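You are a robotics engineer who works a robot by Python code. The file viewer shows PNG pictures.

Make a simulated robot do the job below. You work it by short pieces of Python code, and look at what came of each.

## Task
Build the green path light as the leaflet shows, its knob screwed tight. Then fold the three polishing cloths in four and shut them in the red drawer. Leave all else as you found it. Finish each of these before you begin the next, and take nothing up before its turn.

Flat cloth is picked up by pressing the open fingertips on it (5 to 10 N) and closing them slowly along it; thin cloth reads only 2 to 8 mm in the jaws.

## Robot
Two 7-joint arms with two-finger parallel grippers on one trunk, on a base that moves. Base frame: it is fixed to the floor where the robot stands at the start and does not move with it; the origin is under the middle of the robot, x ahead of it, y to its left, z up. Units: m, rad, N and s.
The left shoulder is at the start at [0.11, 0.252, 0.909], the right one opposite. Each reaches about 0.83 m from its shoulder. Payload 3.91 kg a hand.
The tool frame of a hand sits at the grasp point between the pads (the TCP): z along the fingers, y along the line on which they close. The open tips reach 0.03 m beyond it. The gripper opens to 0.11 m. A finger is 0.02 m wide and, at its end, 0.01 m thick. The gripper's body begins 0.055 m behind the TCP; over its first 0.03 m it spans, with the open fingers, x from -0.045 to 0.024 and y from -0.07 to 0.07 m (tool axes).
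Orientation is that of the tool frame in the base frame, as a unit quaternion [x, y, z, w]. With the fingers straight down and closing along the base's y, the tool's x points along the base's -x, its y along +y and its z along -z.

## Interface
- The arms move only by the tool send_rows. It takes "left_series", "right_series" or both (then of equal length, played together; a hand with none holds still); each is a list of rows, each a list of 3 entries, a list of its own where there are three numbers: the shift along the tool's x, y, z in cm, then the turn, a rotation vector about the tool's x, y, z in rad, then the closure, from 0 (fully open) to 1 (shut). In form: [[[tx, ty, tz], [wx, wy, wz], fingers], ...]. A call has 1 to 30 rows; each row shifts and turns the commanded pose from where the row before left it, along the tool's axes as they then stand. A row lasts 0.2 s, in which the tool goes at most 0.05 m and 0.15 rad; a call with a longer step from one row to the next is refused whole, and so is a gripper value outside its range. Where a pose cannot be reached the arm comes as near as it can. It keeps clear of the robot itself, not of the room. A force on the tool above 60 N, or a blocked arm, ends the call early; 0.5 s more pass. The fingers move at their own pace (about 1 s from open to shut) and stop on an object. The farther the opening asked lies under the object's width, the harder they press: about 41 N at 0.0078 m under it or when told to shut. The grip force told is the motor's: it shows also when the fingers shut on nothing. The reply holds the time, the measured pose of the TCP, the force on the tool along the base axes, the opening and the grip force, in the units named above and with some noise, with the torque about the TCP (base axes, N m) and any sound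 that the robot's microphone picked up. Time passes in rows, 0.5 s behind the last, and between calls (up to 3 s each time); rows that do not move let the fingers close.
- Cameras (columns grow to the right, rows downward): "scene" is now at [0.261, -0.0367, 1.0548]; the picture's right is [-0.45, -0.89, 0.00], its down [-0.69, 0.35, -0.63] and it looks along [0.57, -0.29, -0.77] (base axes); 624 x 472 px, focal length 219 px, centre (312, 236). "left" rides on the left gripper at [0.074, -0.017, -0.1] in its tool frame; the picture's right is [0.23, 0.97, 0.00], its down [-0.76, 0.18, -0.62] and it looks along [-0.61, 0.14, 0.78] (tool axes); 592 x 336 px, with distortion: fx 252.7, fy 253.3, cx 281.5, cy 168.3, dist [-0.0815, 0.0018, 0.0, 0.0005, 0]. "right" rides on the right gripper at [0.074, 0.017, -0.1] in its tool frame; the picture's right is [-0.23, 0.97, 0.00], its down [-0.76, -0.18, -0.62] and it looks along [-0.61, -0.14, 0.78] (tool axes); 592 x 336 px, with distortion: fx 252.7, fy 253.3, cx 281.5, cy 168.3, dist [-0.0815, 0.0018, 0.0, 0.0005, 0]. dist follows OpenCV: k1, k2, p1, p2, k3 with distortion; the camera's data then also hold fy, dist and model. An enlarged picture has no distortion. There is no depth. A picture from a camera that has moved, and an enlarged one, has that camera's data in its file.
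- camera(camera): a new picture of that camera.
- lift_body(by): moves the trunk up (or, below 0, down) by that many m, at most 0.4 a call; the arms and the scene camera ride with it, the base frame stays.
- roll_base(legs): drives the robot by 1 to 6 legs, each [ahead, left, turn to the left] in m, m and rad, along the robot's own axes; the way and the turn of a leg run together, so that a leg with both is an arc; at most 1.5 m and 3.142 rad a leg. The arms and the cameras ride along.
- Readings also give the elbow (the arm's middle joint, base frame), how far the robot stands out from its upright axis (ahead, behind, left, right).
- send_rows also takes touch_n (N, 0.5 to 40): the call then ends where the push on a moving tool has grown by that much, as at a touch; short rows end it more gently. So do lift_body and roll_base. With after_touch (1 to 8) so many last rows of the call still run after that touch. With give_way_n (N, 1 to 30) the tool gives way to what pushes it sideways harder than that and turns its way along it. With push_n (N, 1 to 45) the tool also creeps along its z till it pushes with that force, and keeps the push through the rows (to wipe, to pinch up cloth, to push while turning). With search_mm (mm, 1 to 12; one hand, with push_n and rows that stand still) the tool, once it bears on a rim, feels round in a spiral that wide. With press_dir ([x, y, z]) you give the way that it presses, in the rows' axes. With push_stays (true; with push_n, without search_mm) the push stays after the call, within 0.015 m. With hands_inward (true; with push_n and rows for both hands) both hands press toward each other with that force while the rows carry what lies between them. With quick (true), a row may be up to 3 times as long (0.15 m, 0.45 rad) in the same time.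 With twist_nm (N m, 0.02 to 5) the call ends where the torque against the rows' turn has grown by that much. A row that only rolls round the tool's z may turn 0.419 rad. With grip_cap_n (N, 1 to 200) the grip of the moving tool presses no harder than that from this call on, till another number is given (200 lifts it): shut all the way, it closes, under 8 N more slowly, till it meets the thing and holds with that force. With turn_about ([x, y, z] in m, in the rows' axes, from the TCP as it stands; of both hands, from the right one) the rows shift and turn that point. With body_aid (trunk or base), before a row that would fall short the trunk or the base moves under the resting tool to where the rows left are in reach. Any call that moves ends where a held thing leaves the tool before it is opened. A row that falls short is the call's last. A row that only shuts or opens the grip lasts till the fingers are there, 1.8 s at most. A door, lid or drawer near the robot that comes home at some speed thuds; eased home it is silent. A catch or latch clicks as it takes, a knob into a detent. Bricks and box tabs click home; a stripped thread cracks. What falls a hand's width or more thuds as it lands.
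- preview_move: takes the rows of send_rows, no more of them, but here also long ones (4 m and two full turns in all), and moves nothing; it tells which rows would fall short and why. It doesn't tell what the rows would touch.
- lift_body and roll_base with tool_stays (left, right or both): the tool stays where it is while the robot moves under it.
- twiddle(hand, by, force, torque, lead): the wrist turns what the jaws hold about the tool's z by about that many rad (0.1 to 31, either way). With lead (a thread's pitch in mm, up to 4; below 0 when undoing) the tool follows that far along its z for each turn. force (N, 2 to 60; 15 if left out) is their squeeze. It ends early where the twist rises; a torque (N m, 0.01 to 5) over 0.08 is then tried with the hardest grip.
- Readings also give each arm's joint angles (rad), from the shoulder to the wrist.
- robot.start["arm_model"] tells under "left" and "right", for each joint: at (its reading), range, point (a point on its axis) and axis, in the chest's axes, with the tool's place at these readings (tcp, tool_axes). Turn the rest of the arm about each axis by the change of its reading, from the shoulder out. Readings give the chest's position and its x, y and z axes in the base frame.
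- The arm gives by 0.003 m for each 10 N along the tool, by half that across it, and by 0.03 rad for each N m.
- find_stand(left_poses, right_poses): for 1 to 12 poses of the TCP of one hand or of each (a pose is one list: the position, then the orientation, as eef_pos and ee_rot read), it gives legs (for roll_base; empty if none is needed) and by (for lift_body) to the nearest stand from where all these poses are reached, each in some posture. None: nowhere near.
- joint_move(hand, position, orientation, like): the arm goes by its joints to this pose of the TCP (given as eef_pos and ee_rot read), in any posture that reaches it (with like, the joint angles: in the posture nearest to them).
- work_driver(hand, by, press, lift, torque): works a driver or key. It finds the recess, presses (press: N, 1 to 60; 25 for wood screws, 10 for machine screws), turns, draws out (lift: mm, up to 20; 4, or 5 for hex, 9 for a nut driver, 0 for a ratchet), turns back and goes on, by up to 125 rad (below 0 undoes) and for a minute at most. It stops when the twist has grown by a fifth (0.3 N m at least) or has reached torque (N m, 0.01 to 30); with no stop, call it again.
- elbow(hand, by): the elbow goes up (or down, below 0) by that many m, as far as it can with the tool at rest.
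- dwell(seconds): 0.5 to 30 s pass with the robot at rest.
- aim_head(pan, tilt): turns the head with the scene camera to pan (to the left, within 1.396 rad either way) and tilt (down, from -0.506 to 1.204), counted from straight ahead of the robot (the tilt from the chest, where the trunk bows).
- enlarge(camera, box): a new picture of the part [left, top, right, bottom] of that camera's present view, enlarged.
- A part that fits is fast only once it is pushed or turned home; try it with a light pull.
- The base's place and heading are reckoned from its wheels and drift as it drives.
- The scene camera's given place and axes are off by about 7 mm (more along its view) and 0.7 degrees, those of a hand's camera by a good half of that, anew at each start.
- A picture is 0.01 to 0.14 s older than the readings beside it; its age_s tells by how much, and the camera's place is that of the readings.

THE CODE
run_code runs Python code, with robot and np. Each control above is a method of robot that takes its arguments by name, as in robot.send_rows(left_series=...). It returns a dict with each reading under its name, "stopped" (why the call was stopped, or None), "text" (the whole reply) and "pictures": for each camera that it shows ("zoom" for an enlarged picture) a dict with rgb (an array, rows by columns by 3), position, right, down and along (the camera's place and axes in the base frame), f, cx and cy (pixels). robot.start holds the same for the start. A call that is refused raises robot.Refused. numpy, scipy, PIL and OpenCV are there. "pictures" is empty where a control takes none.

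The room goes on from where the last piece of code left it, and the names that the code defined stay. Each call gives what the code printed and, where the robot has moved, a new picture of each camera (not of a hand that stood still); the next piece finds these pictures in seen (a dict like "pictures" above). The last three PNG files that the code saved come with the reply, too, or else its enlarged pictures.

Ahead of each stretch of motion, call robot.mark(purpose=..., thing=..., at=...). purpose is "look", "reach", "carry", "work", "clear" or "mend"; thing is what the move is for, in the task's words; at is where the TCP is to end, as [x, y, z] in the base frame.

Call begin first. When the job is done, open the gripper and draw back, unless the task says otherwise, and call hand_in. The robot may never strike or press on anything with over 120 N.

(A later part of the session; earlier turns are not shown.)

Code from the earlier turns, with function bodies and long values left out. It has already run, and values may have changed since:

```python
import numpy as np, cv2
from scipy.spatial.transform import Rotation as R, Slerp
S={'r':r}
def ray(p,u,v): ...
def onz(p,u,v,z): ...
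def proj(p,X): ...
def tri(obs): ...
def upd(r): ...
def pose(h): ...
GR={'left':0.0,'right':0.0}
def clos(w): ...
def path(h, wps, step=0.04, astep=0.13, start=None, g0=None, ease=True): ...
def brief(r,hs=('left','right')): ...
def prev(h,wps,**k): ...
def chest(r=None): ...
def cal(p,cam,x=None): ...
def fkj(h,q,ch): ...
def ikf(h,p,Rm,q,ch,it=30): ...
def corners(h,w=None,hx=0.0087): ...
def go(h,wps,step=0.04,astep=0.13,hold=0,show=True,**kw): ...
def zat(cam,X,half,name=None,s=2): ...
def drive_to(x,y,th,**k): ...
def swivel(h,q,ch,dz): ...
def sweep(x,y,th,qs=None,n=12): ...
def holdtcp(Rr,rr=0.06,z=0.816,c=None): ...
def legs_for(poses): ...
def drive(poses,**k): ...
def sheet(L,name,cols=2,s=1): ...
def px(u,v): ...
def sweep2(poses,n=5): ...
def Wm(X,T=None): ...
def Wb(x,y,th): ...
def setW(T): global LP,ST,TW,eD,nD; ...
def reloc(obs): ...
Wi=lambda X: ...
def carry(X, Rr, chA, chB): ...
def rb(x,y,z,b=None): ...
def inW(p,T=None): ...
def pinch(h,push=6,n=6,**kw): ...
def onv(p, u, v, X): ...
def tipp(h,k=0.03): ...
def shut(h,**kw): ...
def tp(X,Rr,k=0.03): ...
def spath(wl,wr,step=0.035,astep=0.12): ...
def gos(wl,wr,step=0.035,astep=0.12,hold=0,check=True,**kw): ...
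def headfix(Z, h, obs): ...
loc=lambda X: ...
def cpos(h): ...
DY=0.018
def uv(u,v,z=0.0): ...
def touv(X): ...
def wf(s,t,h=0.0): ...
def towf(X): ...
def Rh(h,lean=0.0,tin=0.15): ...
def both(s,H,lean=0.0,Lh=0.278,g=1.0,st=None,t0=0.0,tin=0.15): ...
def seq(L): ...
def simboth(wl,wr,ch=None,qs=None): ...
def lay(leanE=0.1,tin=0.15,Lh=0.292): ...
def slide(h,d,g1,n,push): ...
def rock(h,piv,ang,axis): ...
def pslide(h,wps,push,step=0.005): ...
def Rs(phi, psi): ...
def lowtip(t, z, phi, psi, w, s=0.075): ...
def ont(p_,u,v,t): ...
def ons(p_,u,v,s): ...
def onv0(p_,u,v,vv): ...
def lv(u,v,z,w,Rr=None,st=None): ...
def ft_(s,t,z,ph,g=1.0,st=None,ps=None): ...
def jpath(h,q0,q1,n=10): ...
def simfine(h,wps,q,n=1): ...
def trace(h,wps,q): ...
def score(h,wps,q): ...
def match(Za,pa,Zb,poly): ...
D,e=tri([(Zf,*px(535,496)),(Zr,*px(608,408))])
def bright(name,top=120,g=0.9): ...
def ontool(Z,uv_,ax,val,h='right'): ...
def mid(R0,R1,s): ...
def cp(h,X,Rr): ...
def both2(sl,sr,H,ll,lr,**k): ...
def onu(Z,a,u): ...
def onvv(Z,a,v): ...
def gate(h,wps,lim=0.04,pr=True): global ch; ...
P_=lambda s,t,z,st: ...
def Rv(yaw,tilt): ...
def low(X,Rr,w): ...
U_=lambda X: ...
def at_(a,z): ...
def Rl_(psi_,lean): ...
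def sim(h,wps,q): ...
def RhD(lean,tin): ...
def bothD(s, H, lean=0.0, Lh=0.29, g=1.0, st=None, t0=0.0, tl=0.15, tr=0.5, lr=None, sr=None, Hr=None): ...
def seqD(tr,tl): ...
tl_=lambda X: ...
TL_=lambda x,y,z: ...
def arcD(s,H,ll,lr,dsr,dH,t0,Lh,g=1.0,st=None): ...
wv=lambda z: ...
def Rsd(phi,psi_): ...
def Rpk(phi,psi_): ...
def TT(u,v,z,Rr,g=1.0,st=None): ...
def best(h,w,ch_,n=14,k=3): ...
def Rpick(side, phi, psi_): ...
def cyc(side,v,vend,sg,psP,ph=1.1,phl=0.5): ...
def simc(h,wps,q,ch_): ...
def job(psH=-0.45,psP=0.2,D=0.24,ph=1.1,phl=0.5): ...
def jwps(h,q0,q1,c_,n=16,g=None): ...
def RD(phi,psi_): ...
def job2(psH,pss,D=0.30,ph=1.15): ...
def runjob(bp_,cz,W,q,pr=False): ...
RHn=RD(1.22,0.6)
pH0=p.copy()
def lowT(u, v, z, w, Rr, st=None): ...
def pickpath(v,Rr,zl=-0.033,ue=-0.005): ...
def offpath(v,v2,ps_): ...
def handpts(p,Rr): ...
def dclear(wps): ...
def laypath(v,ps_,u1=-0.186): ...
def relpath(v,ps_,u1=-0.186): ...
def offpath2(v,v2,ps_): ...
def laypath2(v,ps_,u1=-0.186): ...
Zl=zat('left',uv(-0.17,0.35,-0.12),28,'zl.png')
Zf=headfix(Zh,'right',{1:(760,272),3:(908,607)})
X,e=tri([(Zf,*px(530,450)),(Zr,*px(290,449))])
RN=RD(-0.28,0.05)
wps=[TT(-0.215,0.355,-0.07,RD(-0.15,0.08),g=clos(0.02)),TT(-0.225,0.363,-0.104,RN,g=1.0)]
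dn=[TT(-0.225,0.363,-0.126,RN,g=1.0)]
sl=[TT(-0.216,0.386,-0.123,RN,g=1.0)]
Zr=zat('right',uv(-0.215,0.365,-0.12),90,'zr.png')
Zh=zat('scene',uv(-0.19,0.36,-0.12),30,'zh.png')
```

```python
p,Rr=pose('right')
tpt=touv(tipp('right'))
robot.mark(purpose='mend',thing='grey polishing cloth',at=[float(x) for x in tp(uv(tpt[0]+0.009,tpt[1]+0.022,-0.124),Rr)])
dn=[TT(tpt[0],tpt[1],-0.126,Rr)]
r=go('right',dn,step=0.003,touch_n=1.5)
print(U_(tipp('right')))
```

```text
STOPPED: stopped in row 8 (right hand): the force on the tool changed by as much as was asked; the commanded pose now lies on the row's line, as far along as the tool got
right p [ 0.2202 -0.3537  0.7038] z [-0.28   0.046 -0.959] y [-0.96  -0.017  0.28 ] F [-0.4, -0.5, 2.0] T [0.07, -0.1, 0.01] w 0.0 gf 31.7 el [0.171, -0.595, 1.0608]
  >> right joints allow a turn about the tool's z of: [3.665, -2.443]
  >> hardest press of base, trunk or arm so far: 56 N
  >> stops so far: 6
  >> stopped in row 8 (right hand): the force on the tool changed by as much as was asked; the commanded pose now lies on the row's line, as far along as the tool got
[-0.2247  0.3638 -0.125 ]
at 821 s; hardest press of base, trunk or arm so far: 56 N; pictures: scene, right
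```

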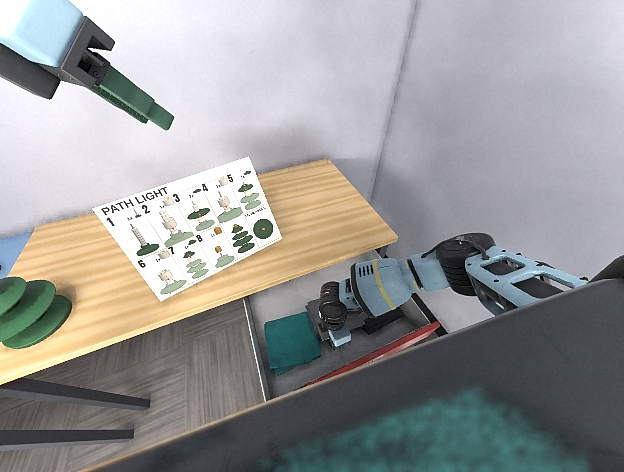

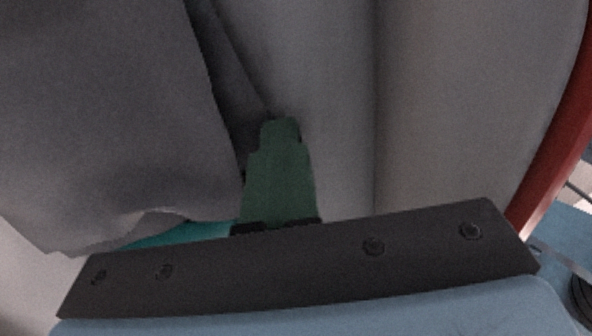

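```python
p,Rr=pose('right')
d=R.from_euler('z',DY).apply([0.009,0.022,0])
r=pslide('right',[(p+d,Rr,1.0)],2,step=0.005)
print(U_(tipp('right')))
p,Rr=pose('right')
robot.mark(purpose='clear',thing='grey polishing cloth',at=[float(x) for x in p+[0,0,0.06]])
r=go('right',[(p+[0,0,0.01],Rr,1.0,0.005),(p+[0,0,0.06],Rr,1.0)],step=0.025)
print(U_(tipp('right')))
```

```text
right p [ 0.229  -0.3321  0.7041] z [-0.28   0.043 -0.959] y [-0.96  -0.016  0.28 ] F [-0.1, -0.8, 1.2] T [0.04, -0.07, 0.01] w 0.0 gf 31.8 el [0.178, -0.576, 1.056]
  >> right joints allow a turn about the tool's z of: [3.665, -2.443]
  >> hardest press of base, trunk or arm so far: 56 N
  >> stops so far: 6
[-0.2155  0.3851 -0.1247]
right p [ 0.2292 -0.3321  0.7635] z [-0.279  0.045 -0.959] y [-0.96  -0.016  0.278] F [-0.4, -1.0, 0.4] T [0.12, -0.09, -0.01] w 0.0 gf 31.9 el [0.1849, -0.6, 1.082]
  >> right joints allow a turn about the tool's z of: [4.189, -2.618]
  >> hardest press of base, trunk or arm so far: 56 N
  >> stops so far: 6
[-0.2153  0.3852 -0.0653]
at 824 s; hardest press of base, trunk or arm so far: 56 N; pictures: scene, right
```

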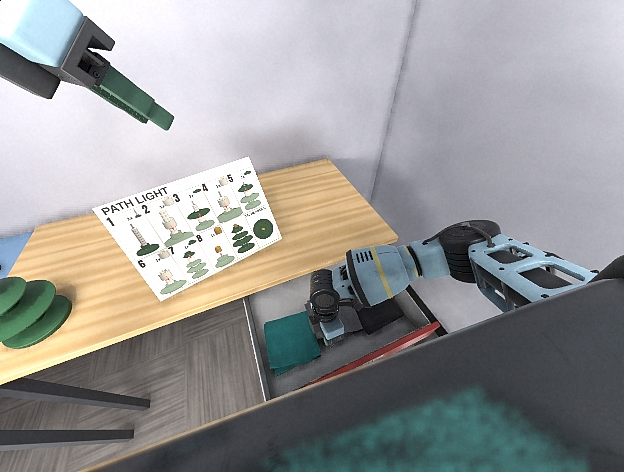

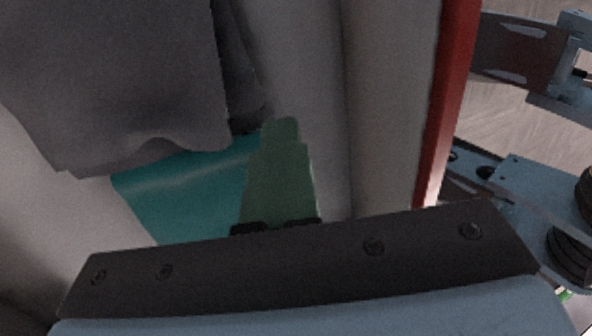

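```python
print(U_(tipp('right')), pose('right')[0])
z1=zat('right',uv(-0.17,0.36,-0.122),110,'a.png')
z2=zat('left',uv(-0.15,0.35,-0.122),60,'b.png')
z3=zat('scene',uv(-0.15,0.35,-0.122),60,'c.png')
```

```text
[-0.2153  0.3852 -0.0653] [ 0.2292 -0.3321  0.7635]
at 824 s; hardest press of base, trunk or arm so far: 56 N; pictures: a.png, b.png, c.png
```

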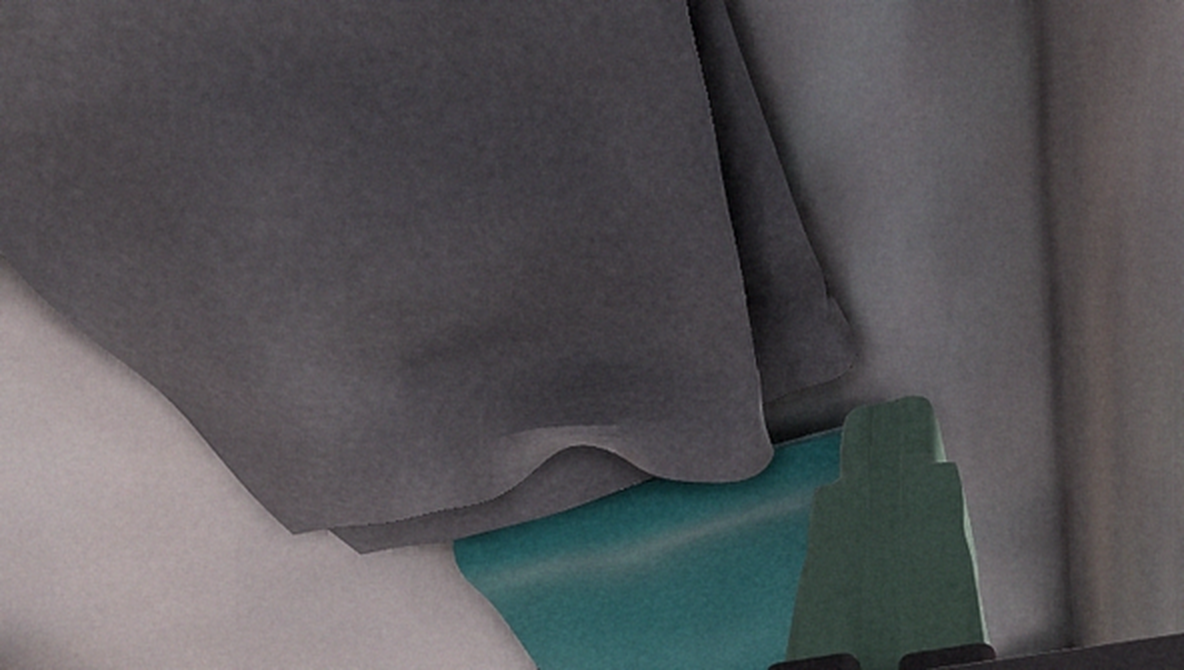

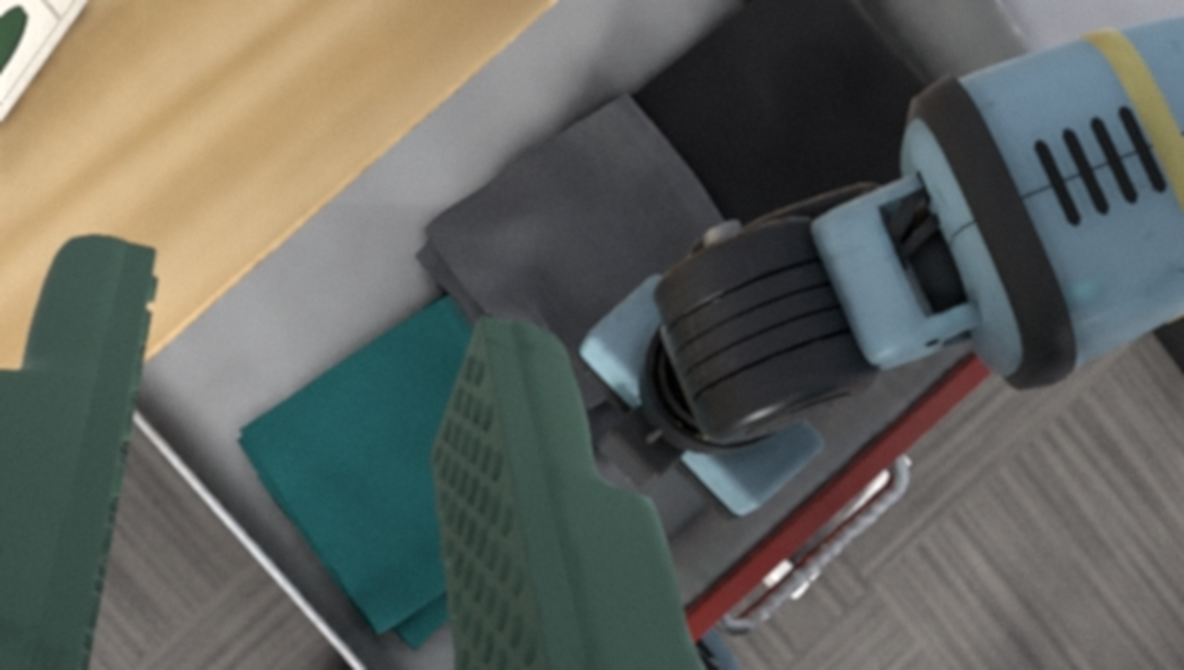

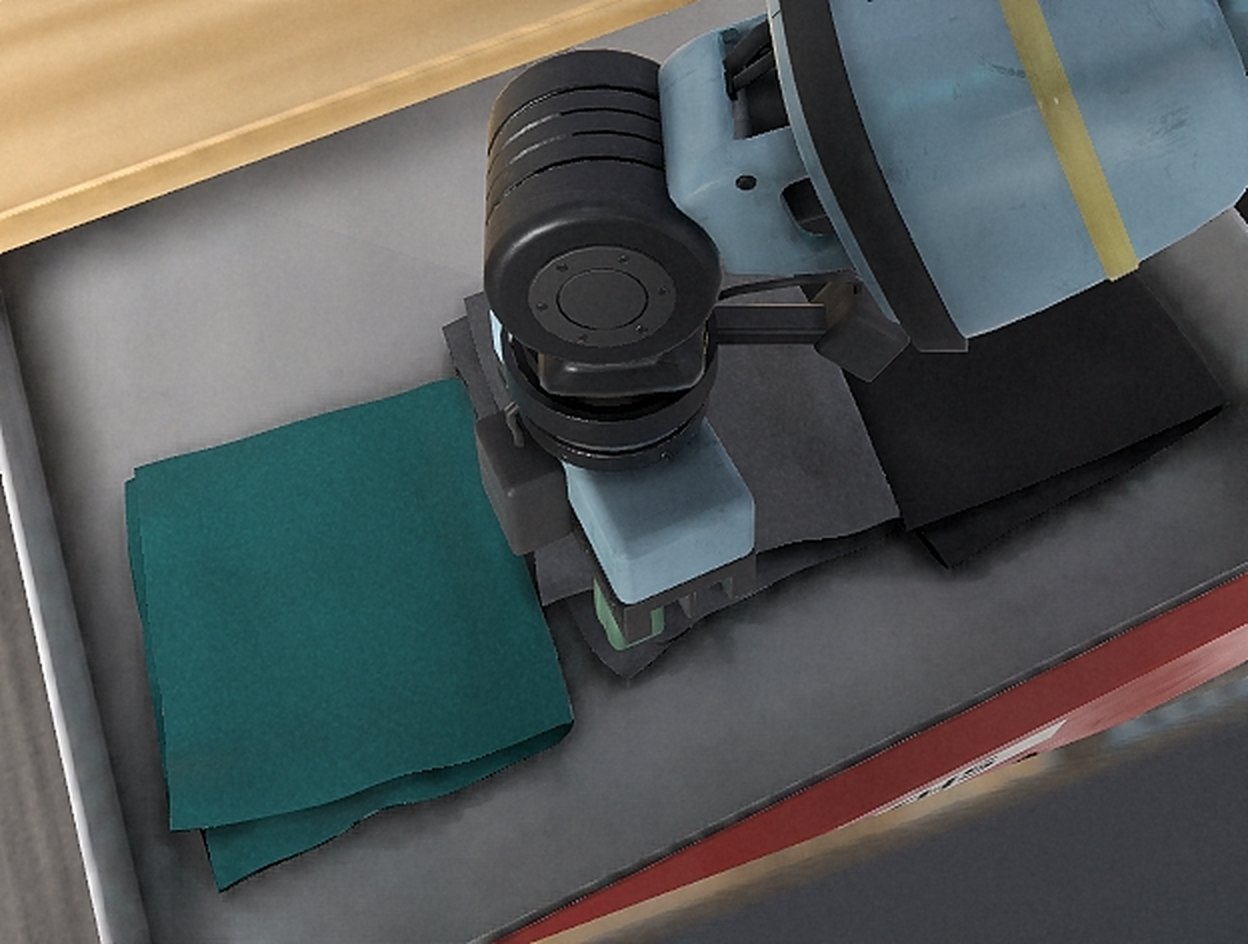

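```python
zf=0.8-0.123
for n,(a,b) in dict(low=(858,365),up=(772,470),backtop=(292,533),backlow=(360,553)).items():
    print(n,U_(onz(z1,*px(a,b),zf)),U_(onz(z1,*px(a,b),zf+0.006)))
for n,(a,b) in dict(low=(628,680),up=(545,605),bl=(443,325),fr=(900,520),t1=(170,830),t2=(220,890),t3=(572,722),t4=(135,468),t5=(458,380),d1=(905,528),d2=(948,567),d3=(1225,405)).items():
    print(n,U_(onz(z3,*px(a,b),zf)))
```

```text
low [-0.2166  0.3927 -0.123 ] [-0.2159  0.3897 -0.117 ]
up [-0.1795  0.4175 -0.123 ] [-0.18    0.4137 -0.117 ]
backtop [-0.0511  0.3831 -0.123 ] [-0.056   0.3805 -0.117 ]
backlow [-0.0602  0.3958 -0.123 ] [-0.0648  0.3928 -0.117 ]
low [-0.2209  0.3841 -0.123 ]
up [-0.1831  0.4029 -0.123 ]
bl [-0.0578  0.3981 -0.123 ]
fr [-0.2096  0.2551 -0.123 ]
t1 [-0.2012  0.5627 -0.123 ]
t2 [-0.2267  0.5509 -0.123 ]
t3 [-0.2259  0.4102 -0.123 ]
t4 [-0.0659  0.541  -0.123 ]
t5 [-0.0838  0.4011 -0.123 ]
d1 [-0.2132  0.2549 -0.123 ]
d2 [-0.2331  0.247  -0.123 ]
d3 [-0.2223  0.1021 -0.123 ]
at 824 s; hardest press of base, trunk or arm so far: 56 N; pictures: none, as the robot has not moved
```

```python
za=zat('right',uv(-0.20,0.385,-0.122),35,'a.png')
zb=zat('right',uv(-0.07,0.385,-0.122),35,'b.png')
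zc=zat('right',uv(-0.21,0.28,-0.122),70,'c.png')
from PIL import Image
for z,n in [(za,'a.png'),(zb,'b.png'),(zc,'c.png')]:
    a=z['rgb'].astype(float); lo,hi=np.percentile(a,0.5),np.percentile(a,97)
    a=np.clip((a-lo)/(hi-lo),0,1)**0.7*255
    Image.fromarray(a.astype(np.uint8)).resize((a.shape[1]*2,a.shape[0]*2),Image.LANCZOS).save(n)
```

```text
at 824 s; hardest press of base, trunk or arm so far: 56 N; pictures: a.png, b.png, c.png
```

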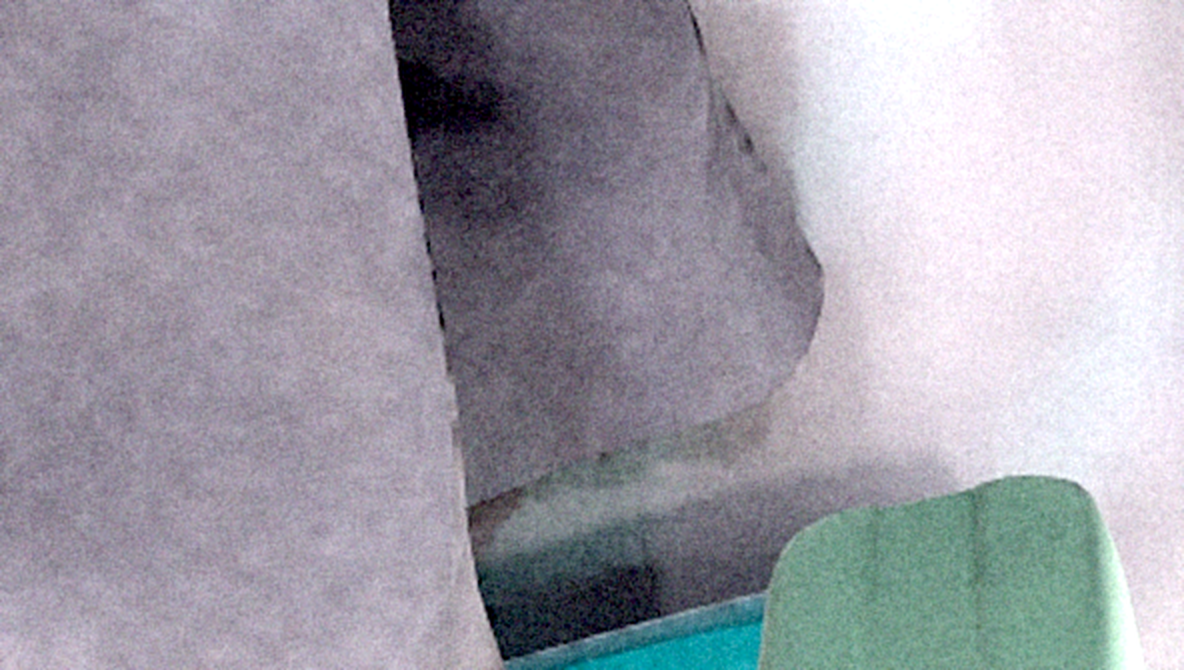

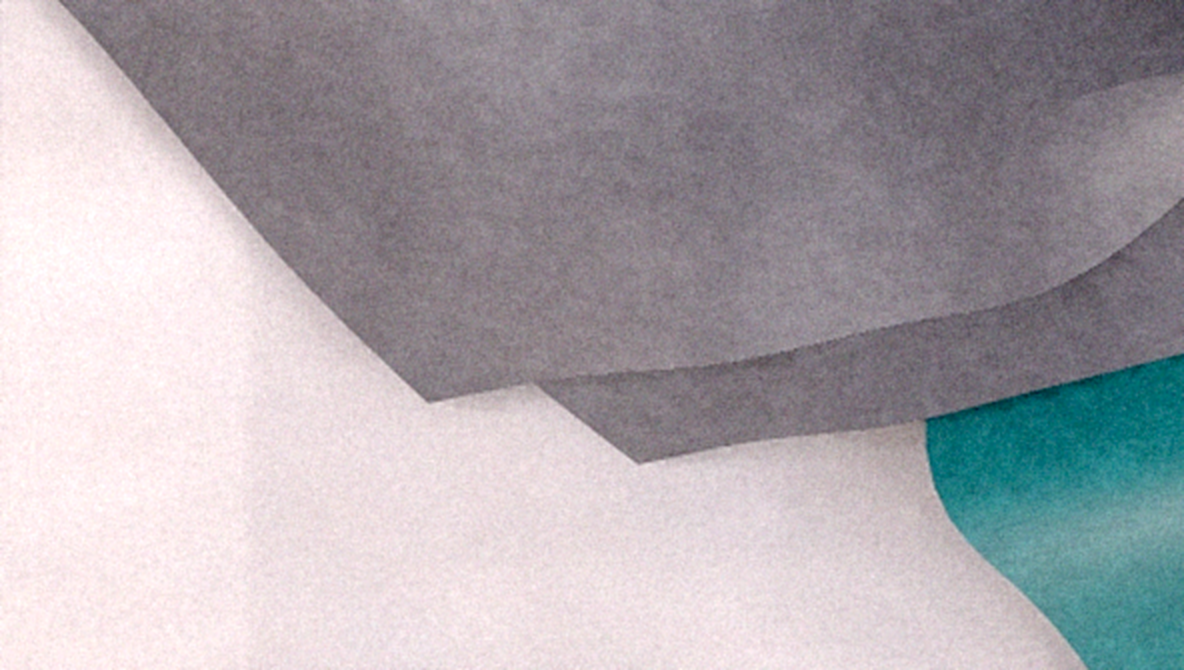

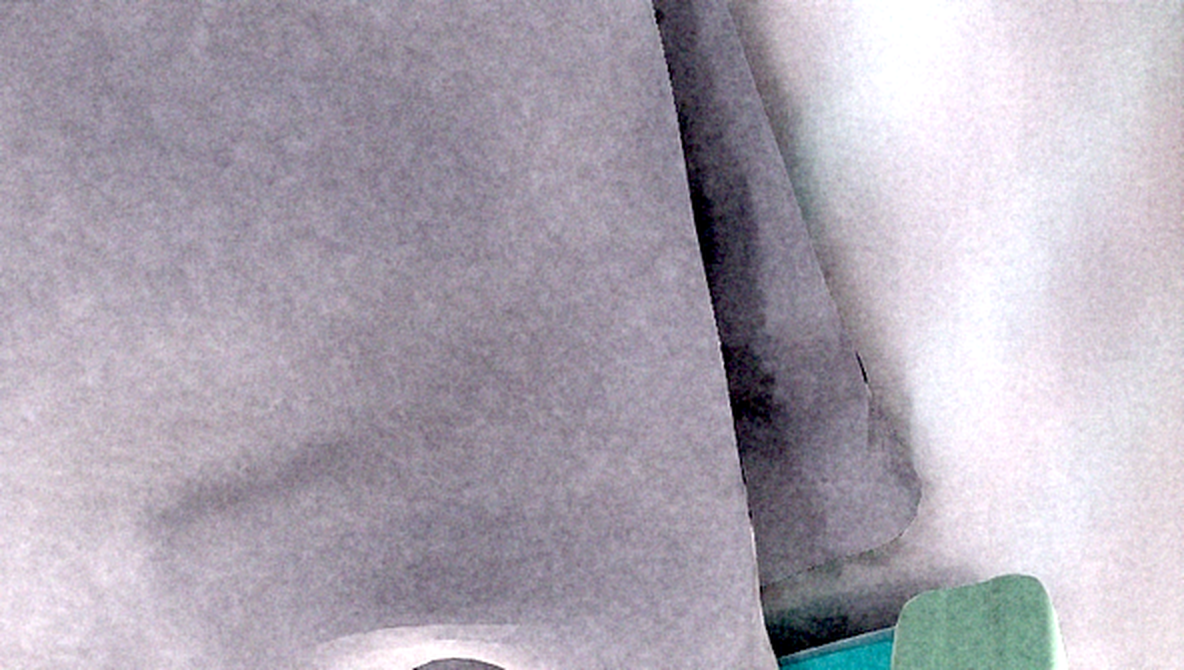

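```python
print(RHn.as_rotvec(), pH0, D if 'D' in globals() else None)
pHo=np.array([0.0854,-0.3868,0.709])
print('open grip uv',U_(pHo), 'closed', U_(pH0))
print(S['r']['right_joint angles'])
print(S['r']['text'])
```

```text
[-1.5963  1.0085 -0.4965] [ 0.3993 -0.3851  0.7077] [ 0.6708 -0.3809  1.1119]
open grip uv [-0.3517  0.3316 -0.091 ] closed [-0.0378  0.3276 -0.0923]
[1.168, 0.49, -1.819, 1.686, 1.274, -1.215, -0.396]
t: 823.8
left_eef_pos: [0.4092, -0.1439, 1.3323]
left_ee_rot: [0.859, -0.418, 0.267, 0.128]
left_ft_force: [-0.4, 0.6, -0.2]
left_ft_torque: [-0.08, -0.04, -0.01]
left_width: 0.0345
left_gripper_force: 0.0
left_joint angles: [1.88, 0.567, -1.005, 1.808, -1.559, 1.625, 0.456]
left_elbow: [0.287, 0.1871, 1.3121]
right_eef_pos: [0.2292, -0.3321, 0.7635]
right_ee_rot: [0.703, -0.696, -0.116, 0.083]
right_ft_force: [-0.4, -1.0, 0.4]
right_ft_torque: [0.12, -0.09, -0.01]
right_width: 0.0
right_gripper_force: 31.9
right_joint angles: [1.168, 0.49, -1.819, 1.686, 1.274, -1.215, -0.396]
right_elbow: [0.1849, -0.6, 1.082]
right joints allow a turn about the tool's z of: [4.189, -2.618]
trunk travel left (down, up): [-0.506, 0.009]
robot x, y, heading: [-0.0503, -0.1952, -0.087]
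stands out: [0.48, 0.28, 0.49, 0.46]
chest position: [-0.0562, -0.1936, 1.256]
chest axes: [[0.9833, -0.0865, -0.1601], [0.0877, 0.9962, 0.0], [0.1595, -0.014, 0.9871]]
head pan, tilt: [-0.298, 0.85]
hardest press of base, trunk or arm so far: 56 N
stops so far: 6
at 824 s; hardest press of base, trunk or arm so far: 56 N; pictures: none, as the robot has not moved
```

```python
gH=1-0.032/0.11
zH=RHn.apply([0,0,1]); print('z',zH,'y',RHn.apply([0,1,0]),'x',RHn.apply([1,0,0]))
RN=pose('right')[1]
wps=[TT(-0.235,0.37,0.01,RD(-0.1,0.15),1.0),
     TT(-0.30,0.33,0.03,RD(0.45,0.4),0.9),
     TT(-0.364,0.29,0.0,RD(1.0,0.6),gH),
     (pHo-0.055*zH+[0,0,0.012],RHn,gH),
     (pHo-0.04*zH,RHn,gH)]
def full(wps):
    out=[]
    for p,Rr,g in path('right',wps,step=0.01,astep=0.05):
        w=(1-g)*0.11/2
        F=np.array([touv(p+Rr.apply([x,s*(w+0.01*k),z])) for x in (-0.01,0.01) for s in (-1,1) for k in (0,1) for z in (0.03,0.0,-0.03,-0.055)])
        P=np.vstack([handpts(p,Rr),F])
        # front panel box u -0.30..-0.278, z<-0.03 ; bar
        du=np.maximum(np.maximum(-0.307-P[:,0],P[:,0]+0.278),0); dz=np.maximum(P[:,2]+0.03,0)
        dp=np.hypot(du,dz).min()
        db=np.hypot(P[:,0]+0.344,P[:,2]+0.093).min()
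        out.append((dp,db,*touv(p+Rr.apply([0,0,0.03]))))
    return np.array(out)
o=full(wps); print(o[::3].round(3)); print(o[:,:2].min(0))
q=gate('right',wps+[(pHo,RHn,gH)])
x=prev('right',wps+[(pHo,RHn,gH)])
```

```text
z [ 0.7648  0.5785 -0.2836] y [-0.3436 -0.0062 -0.9391] x [ 0.545  -0.8157 -0.194 ]
[[ 0.051  0.123 -0.217  0.383 -0.057]
 [ 0.044  0.126 -0.224  0.378 -0.032]
 [ 0.044  0.135 -0.231  0.373 -0.007]
 [ 0.049  0.139 -0.24   0.367  0.011]
 [ 0.044  0.131 -0.255  0.358  0.015]
 [ 0.044  0.124 -0.27   0.349  0.02 ]
 [ 0.047  0.119 -0.285  0.339  0.025]
 [ 0.05   0.117 -0.3    0.33   0.03 ]
 [ 0.044  0.103 -0.315  0.32   0.022]
 [ 0.044  0.09  -0.331  0.31   0.014]
 [ 0.051  0.08  -0.347  0.3    0.007]
 [ 0.059  0.074 -0.364  0.29   0.   ]
 [ 0.049  0.053 -0.366  0.299 -0.024]
 [ 0.046  0.036 -0.369  0.308 -0.048]
 [ 0.05   0.028 -0.371  0.317 -0.072]
 [ 0.038  0.019 -0.359  0.326 -0.088]]
[0.0382 0.0185]
gate right leaf 0.259 err 0.000 [ 0.34  0.84 -1.82  1.58 -1.82 -0.99  1.03] [-0.04 -0.68  1.01]
every row is in reach
at 824 s; hardest press of base, trunk or arm so far: 56 N; pictures: scene
```

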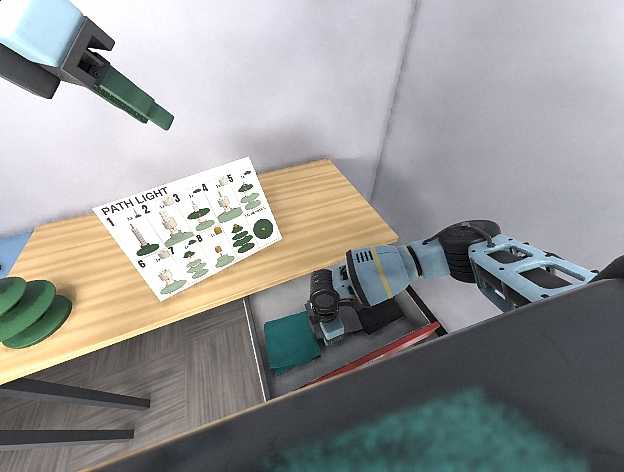

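```python
P=cal(robot.camera(camera='scene')['pictures']['scene'],'scene')
for a,b in [(328,160),(398,239)]: print('desk',U_(onz(P,a,b,0.8)))
ub=touv(onz(P,328,160,0.8))[0]
for a,b in [(372,195),(395,100),(415,15)]:
    o,d=ray(P,a,b); ou=touv(o); dd=R.from_euler('z',-DY).apply(d)
    for uw in (ub,ub+0.1,ub+0.3):
        print(uw.round(2),(ou+dd*(uw-ou[0])/dd[0]).round(3),end=' | ')
    print()
print('floor',U_(onz(P,372,200,0.0)))
ch=chest(); q=np.array(S['r']['right_joint angles']); p0,Rm,_,_=fkj('right',q,ch); E=[]
for p,Rr,g in path('right',wps+[(pHo,RHn,gH),(pH0,RHn,gH)],step=0.02,astep=0.06,start=(p0,R.from_matrix(Rm))):
    q,e,mg=ikf('right',p,Rr.as_matrix(),q,ch); J=fkj('right',q,ch)[2]; E.append(np.r_[touv(J[3]),touv(J[5]),q,e])
E=np.array(E); print(E[::4].round(2))
```

```text
desk [0.5872 0.0068 0.    ]
desk [-0.013   0.0101  0.    ]
0.59 [ 0.587 -0.342 -0.343] | 0.69 [ 0.687 -0.428 -0.442] | 0.89 [ 0.887 -0.6   -0.64 ] | 
0.59 [ 0.587 -0.345  0.237] | 0.69 [ 0.687 -0.432  0.198] | 0.89 [ 0.887 -0.605  0.121] | 
0.59 [ 0.587 -0.344  0.531] | 0.69 [ 0.687 -0.43   0.522] | 0.89 [ 0.887 -0.603  0.506] | 
floor [ 0.9816 -0.6964 -0.8   ]
[[-0.26  0.1   0.29 -0.17  0.37  0.16  1.19  0.54 -1.82  1.78  1.24 -1.21 -0.35  0.  ]
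 [-0.29  0.05  0.32 -0.21  0.34  0.23  1.24  0.73 -1.8   2.11  1.08 -1.19 -0.2   0.  ]
 [-0.33  0.01  0.32 -0.28  0.3   0.23  1.16  0.9  -1.84  2.31  0.73 -1.08 -0.11  0.  ]
 [-0.39 -0.02  0.33 -0.34  0.27  0.22  1.03  1.07 -1.88  2.44  0.32 -0.95 -0.05  0.  ]
 [-0.45 -0.04  0.34 -0.4   0.24  0.2   0.82  1.23 -1.88  2.47 -0.19 -0.77  0.08  0.  ]
 [-0.49 -0.04  0.34 -0.46  0.2   0.16  0.56  1.3  -1.84  2.35 -0.9  -0.63  0.44  0.  ]
 [-0.51 -0.04  0.34 -0.51  0.17  0.11  0.4   1.29 -1.84  2.15 -1.59 -0.73  0.9   0.  ]
 [-0.51 -0.01  0.28 -0.53  0.18  0.03  0.33  1.09 -1.86  1.86 -1.82 -0.95  1.    0.  ]
 [-0.5   0.03  0.23 -0.53  0.2  -0.03  0.3   0.91 -1.85  1.62 -1.87 -1.05  1.05  0.  ]
 [-0.47  0.04  0.21 -0.46  0.22 -0.04  0.4   0.83 -1.79  1.58 -1.79 -0.92  1.06  0.  ]
 [-0.43  0.05  0.21 -0.38  0.22 -0.04  0.52  0.79 -1.76  1.51 -1.76 -0.8   1.15  0.  ]
 [-0.4   0.07  0.21 -0.3   0.22 -0.04  0.65  0.72 -1.74  1.39 -1.76 -0.7   1.28  0.  ]
 [-0.35  0.09  0.21 -0.22  0.22 -0.04  0.78  0.6  -1.76  1.19 -1.82 -0.64  1.48  0.  ]]
at 824 s; hardest press of base, trunk or arm so far: 56 N; pictures: none, as the robot has not moved
```

```python
robot.mark(purpose='reach',thing='red drawer handle',at=[float(x) for x in pHo])
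r=go('right',wps,step=0.035,astep=0.13)
print(U_(pose('right')[0]), r['right_joint angles'])
z3=zat('scene',uv(-0.15,0.33,-0.122),62,'c.png')
z2=zat('left',uv(-0.18,0.33,-0.122),70,'b.png')
z1=zat('right',uv(-0.344,0.336,-0.093),100,'a.png')
```

```text
right p [ 0.0555 -0.4102  0.7203] z [ 0.763  0.582 -0.28 ] y [-0.341 -0.005 -0.94 ] F [-0.4, -0.4, 0.3] T [-0.02, -0.03, 0.03] w 0.0321 gf 0.1 el [-0.0559, -0.6929, 1.0281]
  >> right joints allow a turn about the tool's z of: [1.92, -4.189]
  >> hardest press of base, trunk or arm so far: 56 N
  >> stops so far: 6
[-0.382   0.3087 -0.0797] [0.304, 0.911, -1.85, 1.613, -1.873, -1.049, 1.056]
at 828 s; hardest press of base, trunk or arm so far: 56 N; pictures: scene, right, c.png, b.png, a.png
```

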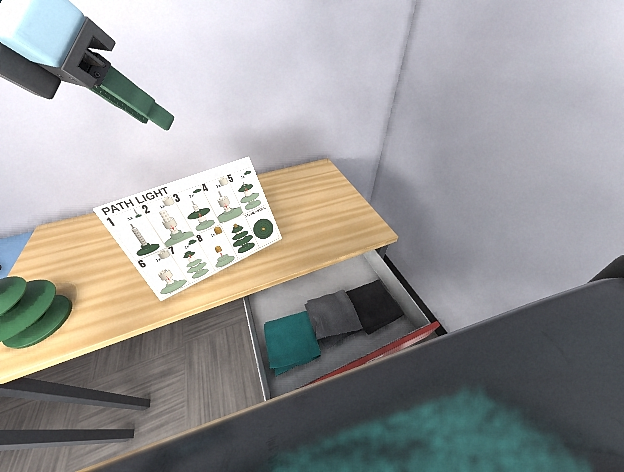

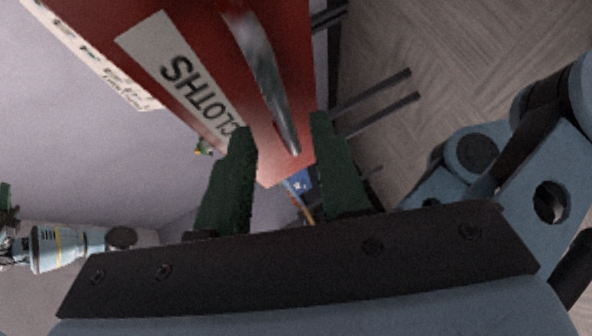

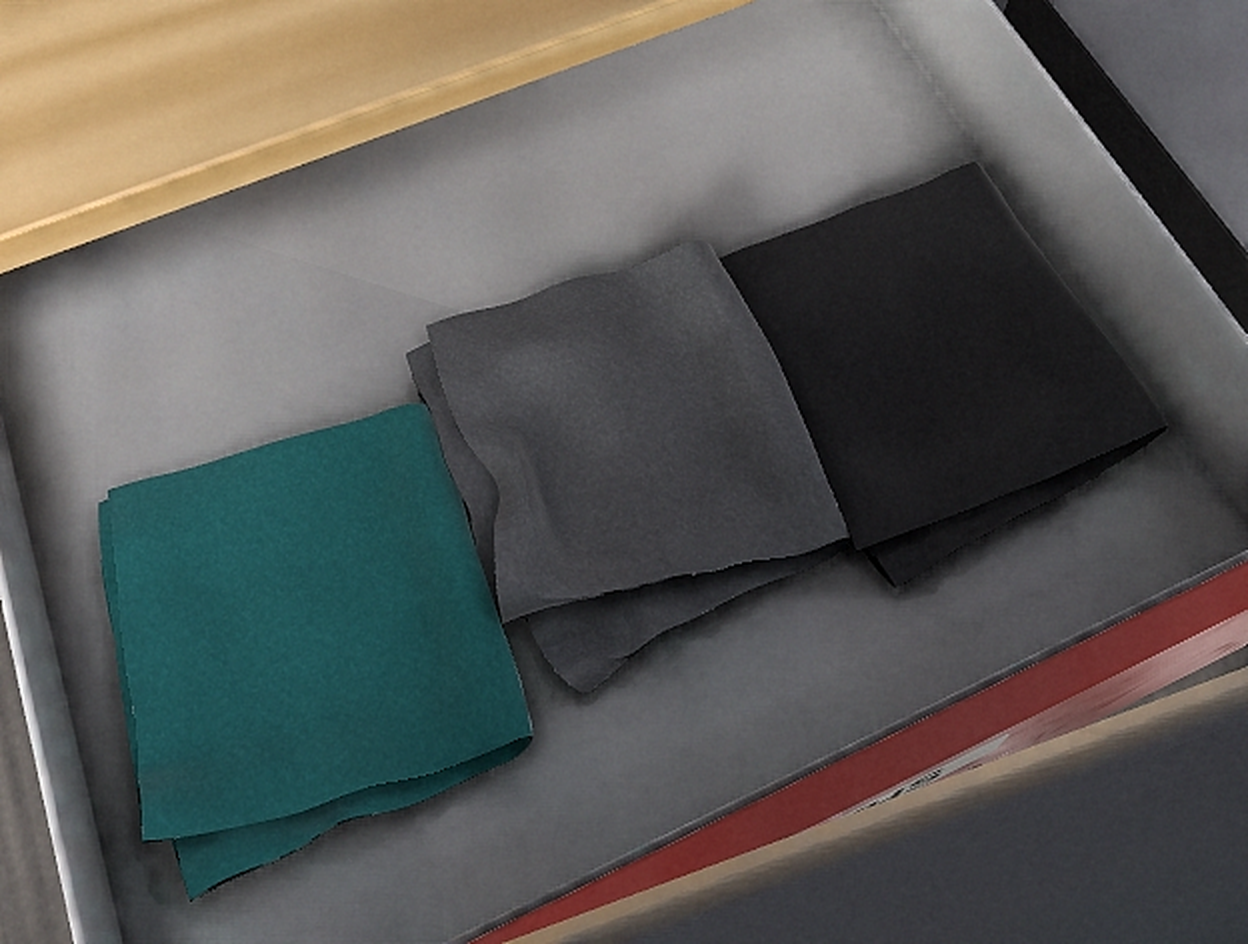

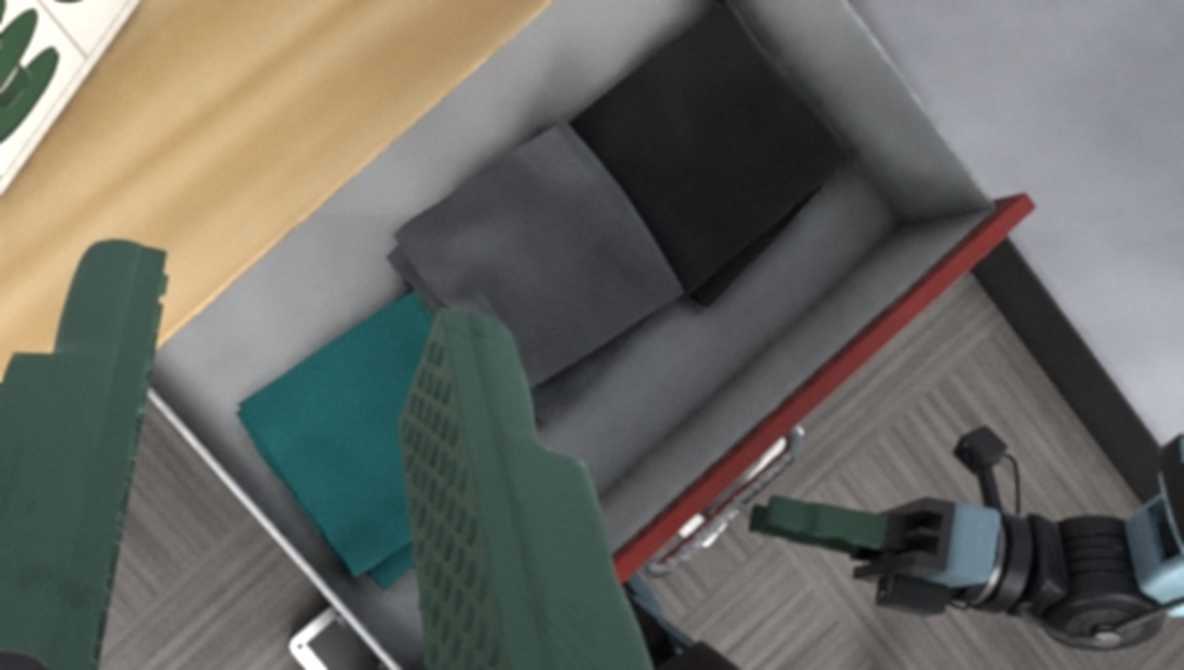

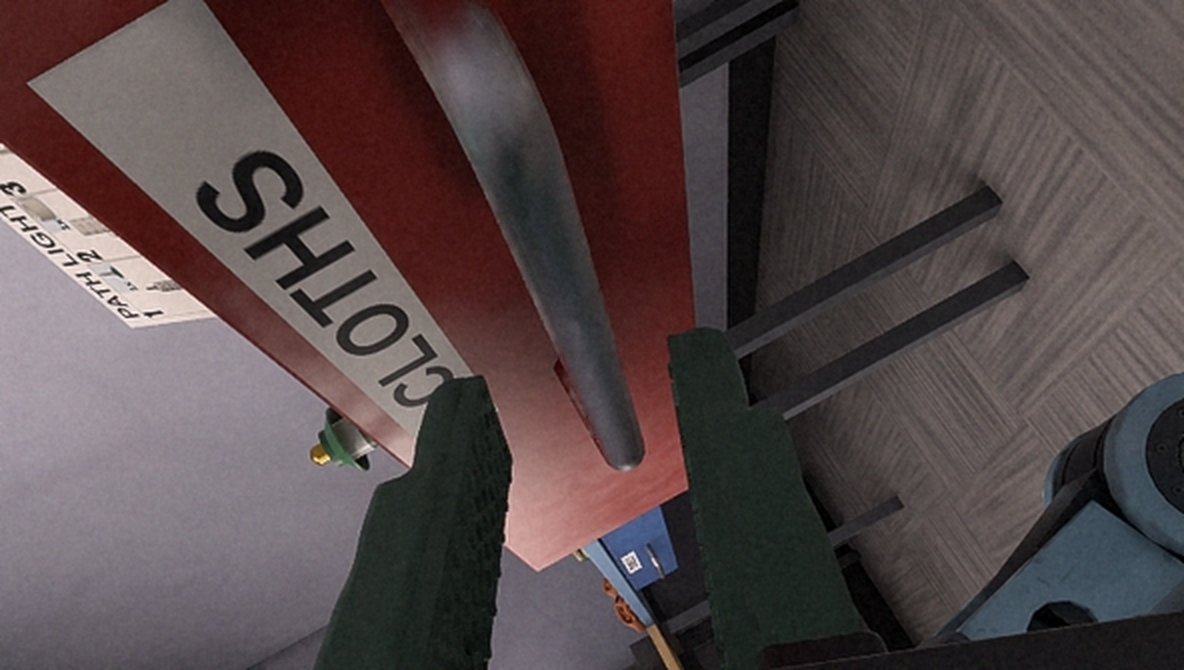

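```python
r=go('right',[(pHo,RHn,gH)],step=0.01,touch_n=6)
if not r['bad']:
    r=shut('right')
print(U_(pose('right')[0]))
```

```text
right p [ 0.0849 -0.3866  0.7093] z [ 0.765  0.577 -0.287] y [-0.346 -0.008 -0.938] F [-0.5, -0.3, 0.2] T [-0.01, -0.04, 0.02] w 0.0321 gf 0.3 el [-0.045, -0.6784, 1.0129]
  >> right joints allow a turn about the tool's z of: [1.92, -4.538]
  >> hardest press of base, trunk or arm so far: 56 N
  >> stops so far: 6
right p [ 0.0851 -0.3866  0.7093] z [ 0.767  0.576 -0.283] y [-0.346  0.001 -0.938] F [-0.4, -0.8, 0.2] T [0.26, -0.01, -0.02] w 0.0117 gf 41.1 el [-0.045, -0.677, 1.0119]
  >> right joints allow a turn about the tool's z of: [1.92, -4.538]
  >> hardest press of base, trunk or arm so far: 56 N
  >> stops so far: 6
[-0.352   0.3318 -0.0907]
at 830 s; hardest press of base, trunk or arm so far: 56 N; pictures: scene, right
```

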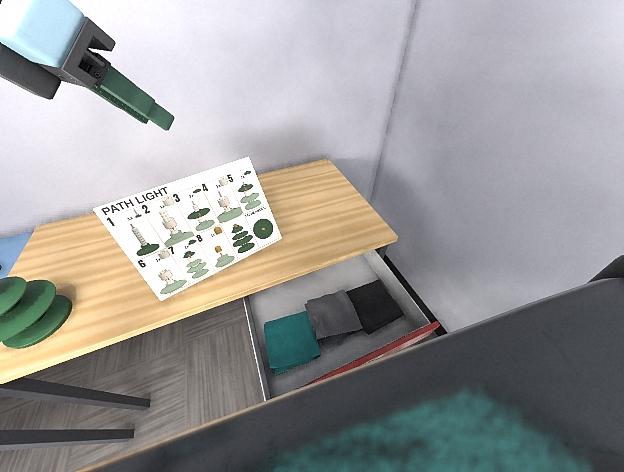

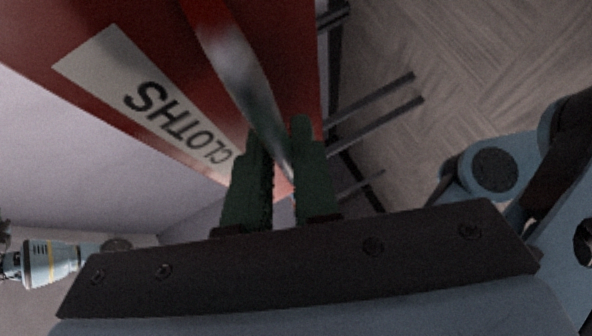

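```python
robot.mark(purpose='work',thing='red drawer',at=[float(x) for x in pH0])
p,Rr=pose('right'); dirc=(pH0-p)/np.linalg.norm(pH0-p); L=np.linalg.norm(pH0-p); print(dirc,L)
w2=[(p+dirc*0.015,Rr,1.0,0.008),(p+dirc*(L-0.05),Rr,1.0,0.016),(p+dirc*(L-0.02),Rr,1.0,0.008)]
gate('right',w2)
r=go('right',w2,give_way_n=8)
print(U_(pose('right')[0]), pH0-pose('right')[0])
```

```text
[ 1.      0.0048 -0.0051] 0.3142076542670467
gate right leaf 0.255 err 0.000 [ 0.8   0.57 -1.77  1.12 -1.84 -0.63  1.54] [ 0.1  -0.61  1.01]
right p [ 0.3736 -0.3852  0.708 ] z [ 0.762  0.584 -0.278] y [-0.344  0.003 -0.939] F [-11.9, -2.0, 4.6] T [0.36, -0.06, 0.04] w 0.0117 gf 41.0 el [0.0958, -0.617, 1.0108]
  >> right joints allow a turn about the tool's z of: [1.396, -5.061]
  >> hardest press of base, trunk or arm so far: 56 N
  >> stops so far: 6
[-0.0635  0.328  -0.092 ] [ 0.0257  0.0001 -0.0003]
at 835 s; hardest press of base, trunk or arm so far: 56 N; pictures: scene, right
```

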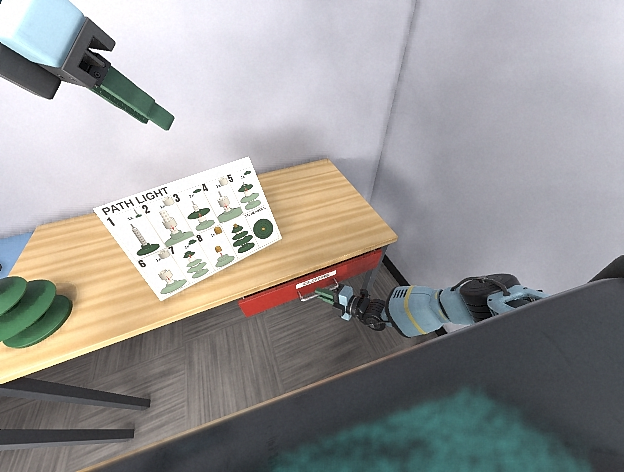

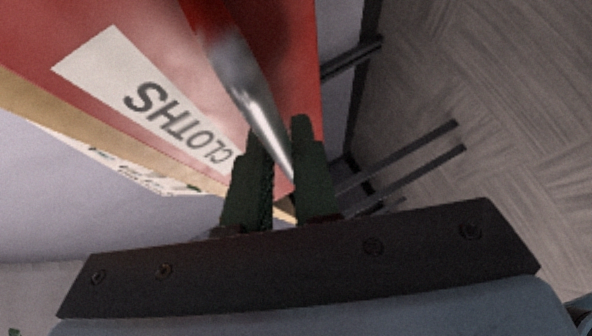

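```python
p,Rr=pose('right')
r=go('right',[(p+dirc*0.036,Rr,1.0)],step=0.003,touch_n=11)
print(U_(pose('right')[0]), pH0-pose('right')[0])
```

```text
STOPPED: stopped in row 12 (right hand): the force on the tool changed by as much as was asked; the commanded pose now lies on the row's line, as far along as the tool got
right p [ 0.3989 -0.3852  0.7079] z [ 0.762  0.585 -0.279] y [-0.347  0.004 -0.938] F [-4.3, -1.4, 3.1] T [0.28, -0.09, 0.0] w 0.0117 gf 41.3 el [0.1109, -0.6029, 1.012]
  >> right joints allow a turn about the tool's z of: [1.396, -5.061]
  >> hardest press of base, trunk or arm so far: 56 N
  >> stops so far: 6
  >> stopped in row 12 (right hand): the force on the tool changed by as much as was asked; the commanded pose now lies on the row's line, as far along as the tool got
[-0.0382  0.3275 -0.0921] [ 0.0004  0.0001 -0.0002]
at 838 s; hardest press of base, trunk or arm so far: 56 N; pictures: scene, right
```

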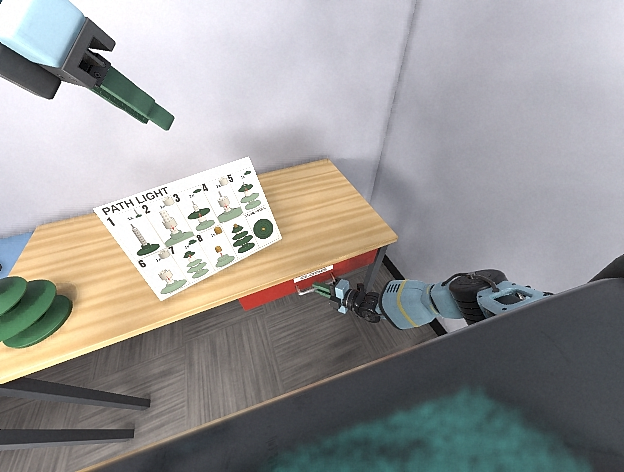

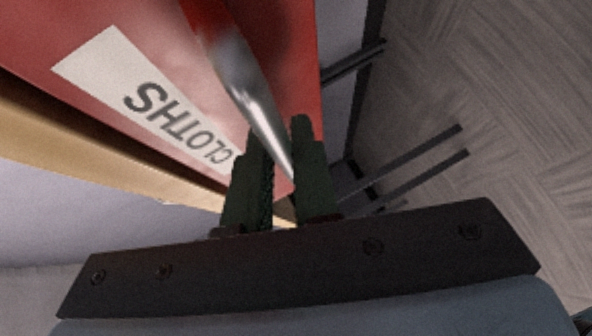

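```python
p,Rr=pose('right'); zz=Rr.apply([0,0,1])
pe=p-0.15*zz+[0,0,0.03]
robot.mark(purpose='clear',thing='red drawer handle',at=[float(x) for x in pe])
w3=[(p-0.05*zz,Rr,gH,0.017),(pe,Rr,0.3,0.03)]
gate('right',w3)
r=upd(robot.send_rows(right_series=[[[0,0,0],[0,0,0],gH]])); GR['right']=gH; brief(r,('right',))
assert r['right_width']>0.028
r=go('right',w3)
z3=zat('scene',uv(0.0,0.33,-0.07),62,'c.png')
z1=zat('right',uv(-0.0,0.336,-0.07),140,'a.png')
z2=zat('scene',uv(0.2,0.7,0.05),150,'b.png')
```

```text
gate right leaf 0.253 err 0.000 [ 0.76  1.01 -1.76  1.62 -1.87 -0.66  1.44] [ 0.03 -0.72  1.08]
right p [ 0.3988 -0.3853  0.7079] z [ 0.762  0.585 -0.279] y [-0.347  0.004 -0.938] F [-0.3, -0.2, 0.0] T [0.0, -0.05, 0.02] w 0.0318 gf 0.1 el [0.11, -0.6038, 1.012]
  >> right joints allow a turn about the tool's z of: [1.396, -5.061]
  >> hardest press of base, trunk or arm so far: 56 N
  >> stops so far: 6
right p [ 0.2855 -0.4706  0.7803] z [ 0.767  0.576 -0.284] y [-0.345 -0.003 -0.939] F [-0.4, -0.5, 0.2] T [-0.01, -0.03, 0.04] w 0.0768 gf 0.0 el [0.0228, -0.7221, 1.0822]
  >> right joints allow a turn about the tool's z of: [1.571, -5.061]
  >> hardest press of base, trunk or arm so far: 56 N
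  >> stops so far: 6
at 841 s; hardest press of base, trunk or arm so far: 56 N; pictures: scene, right, c.png, a.png, b.png
```

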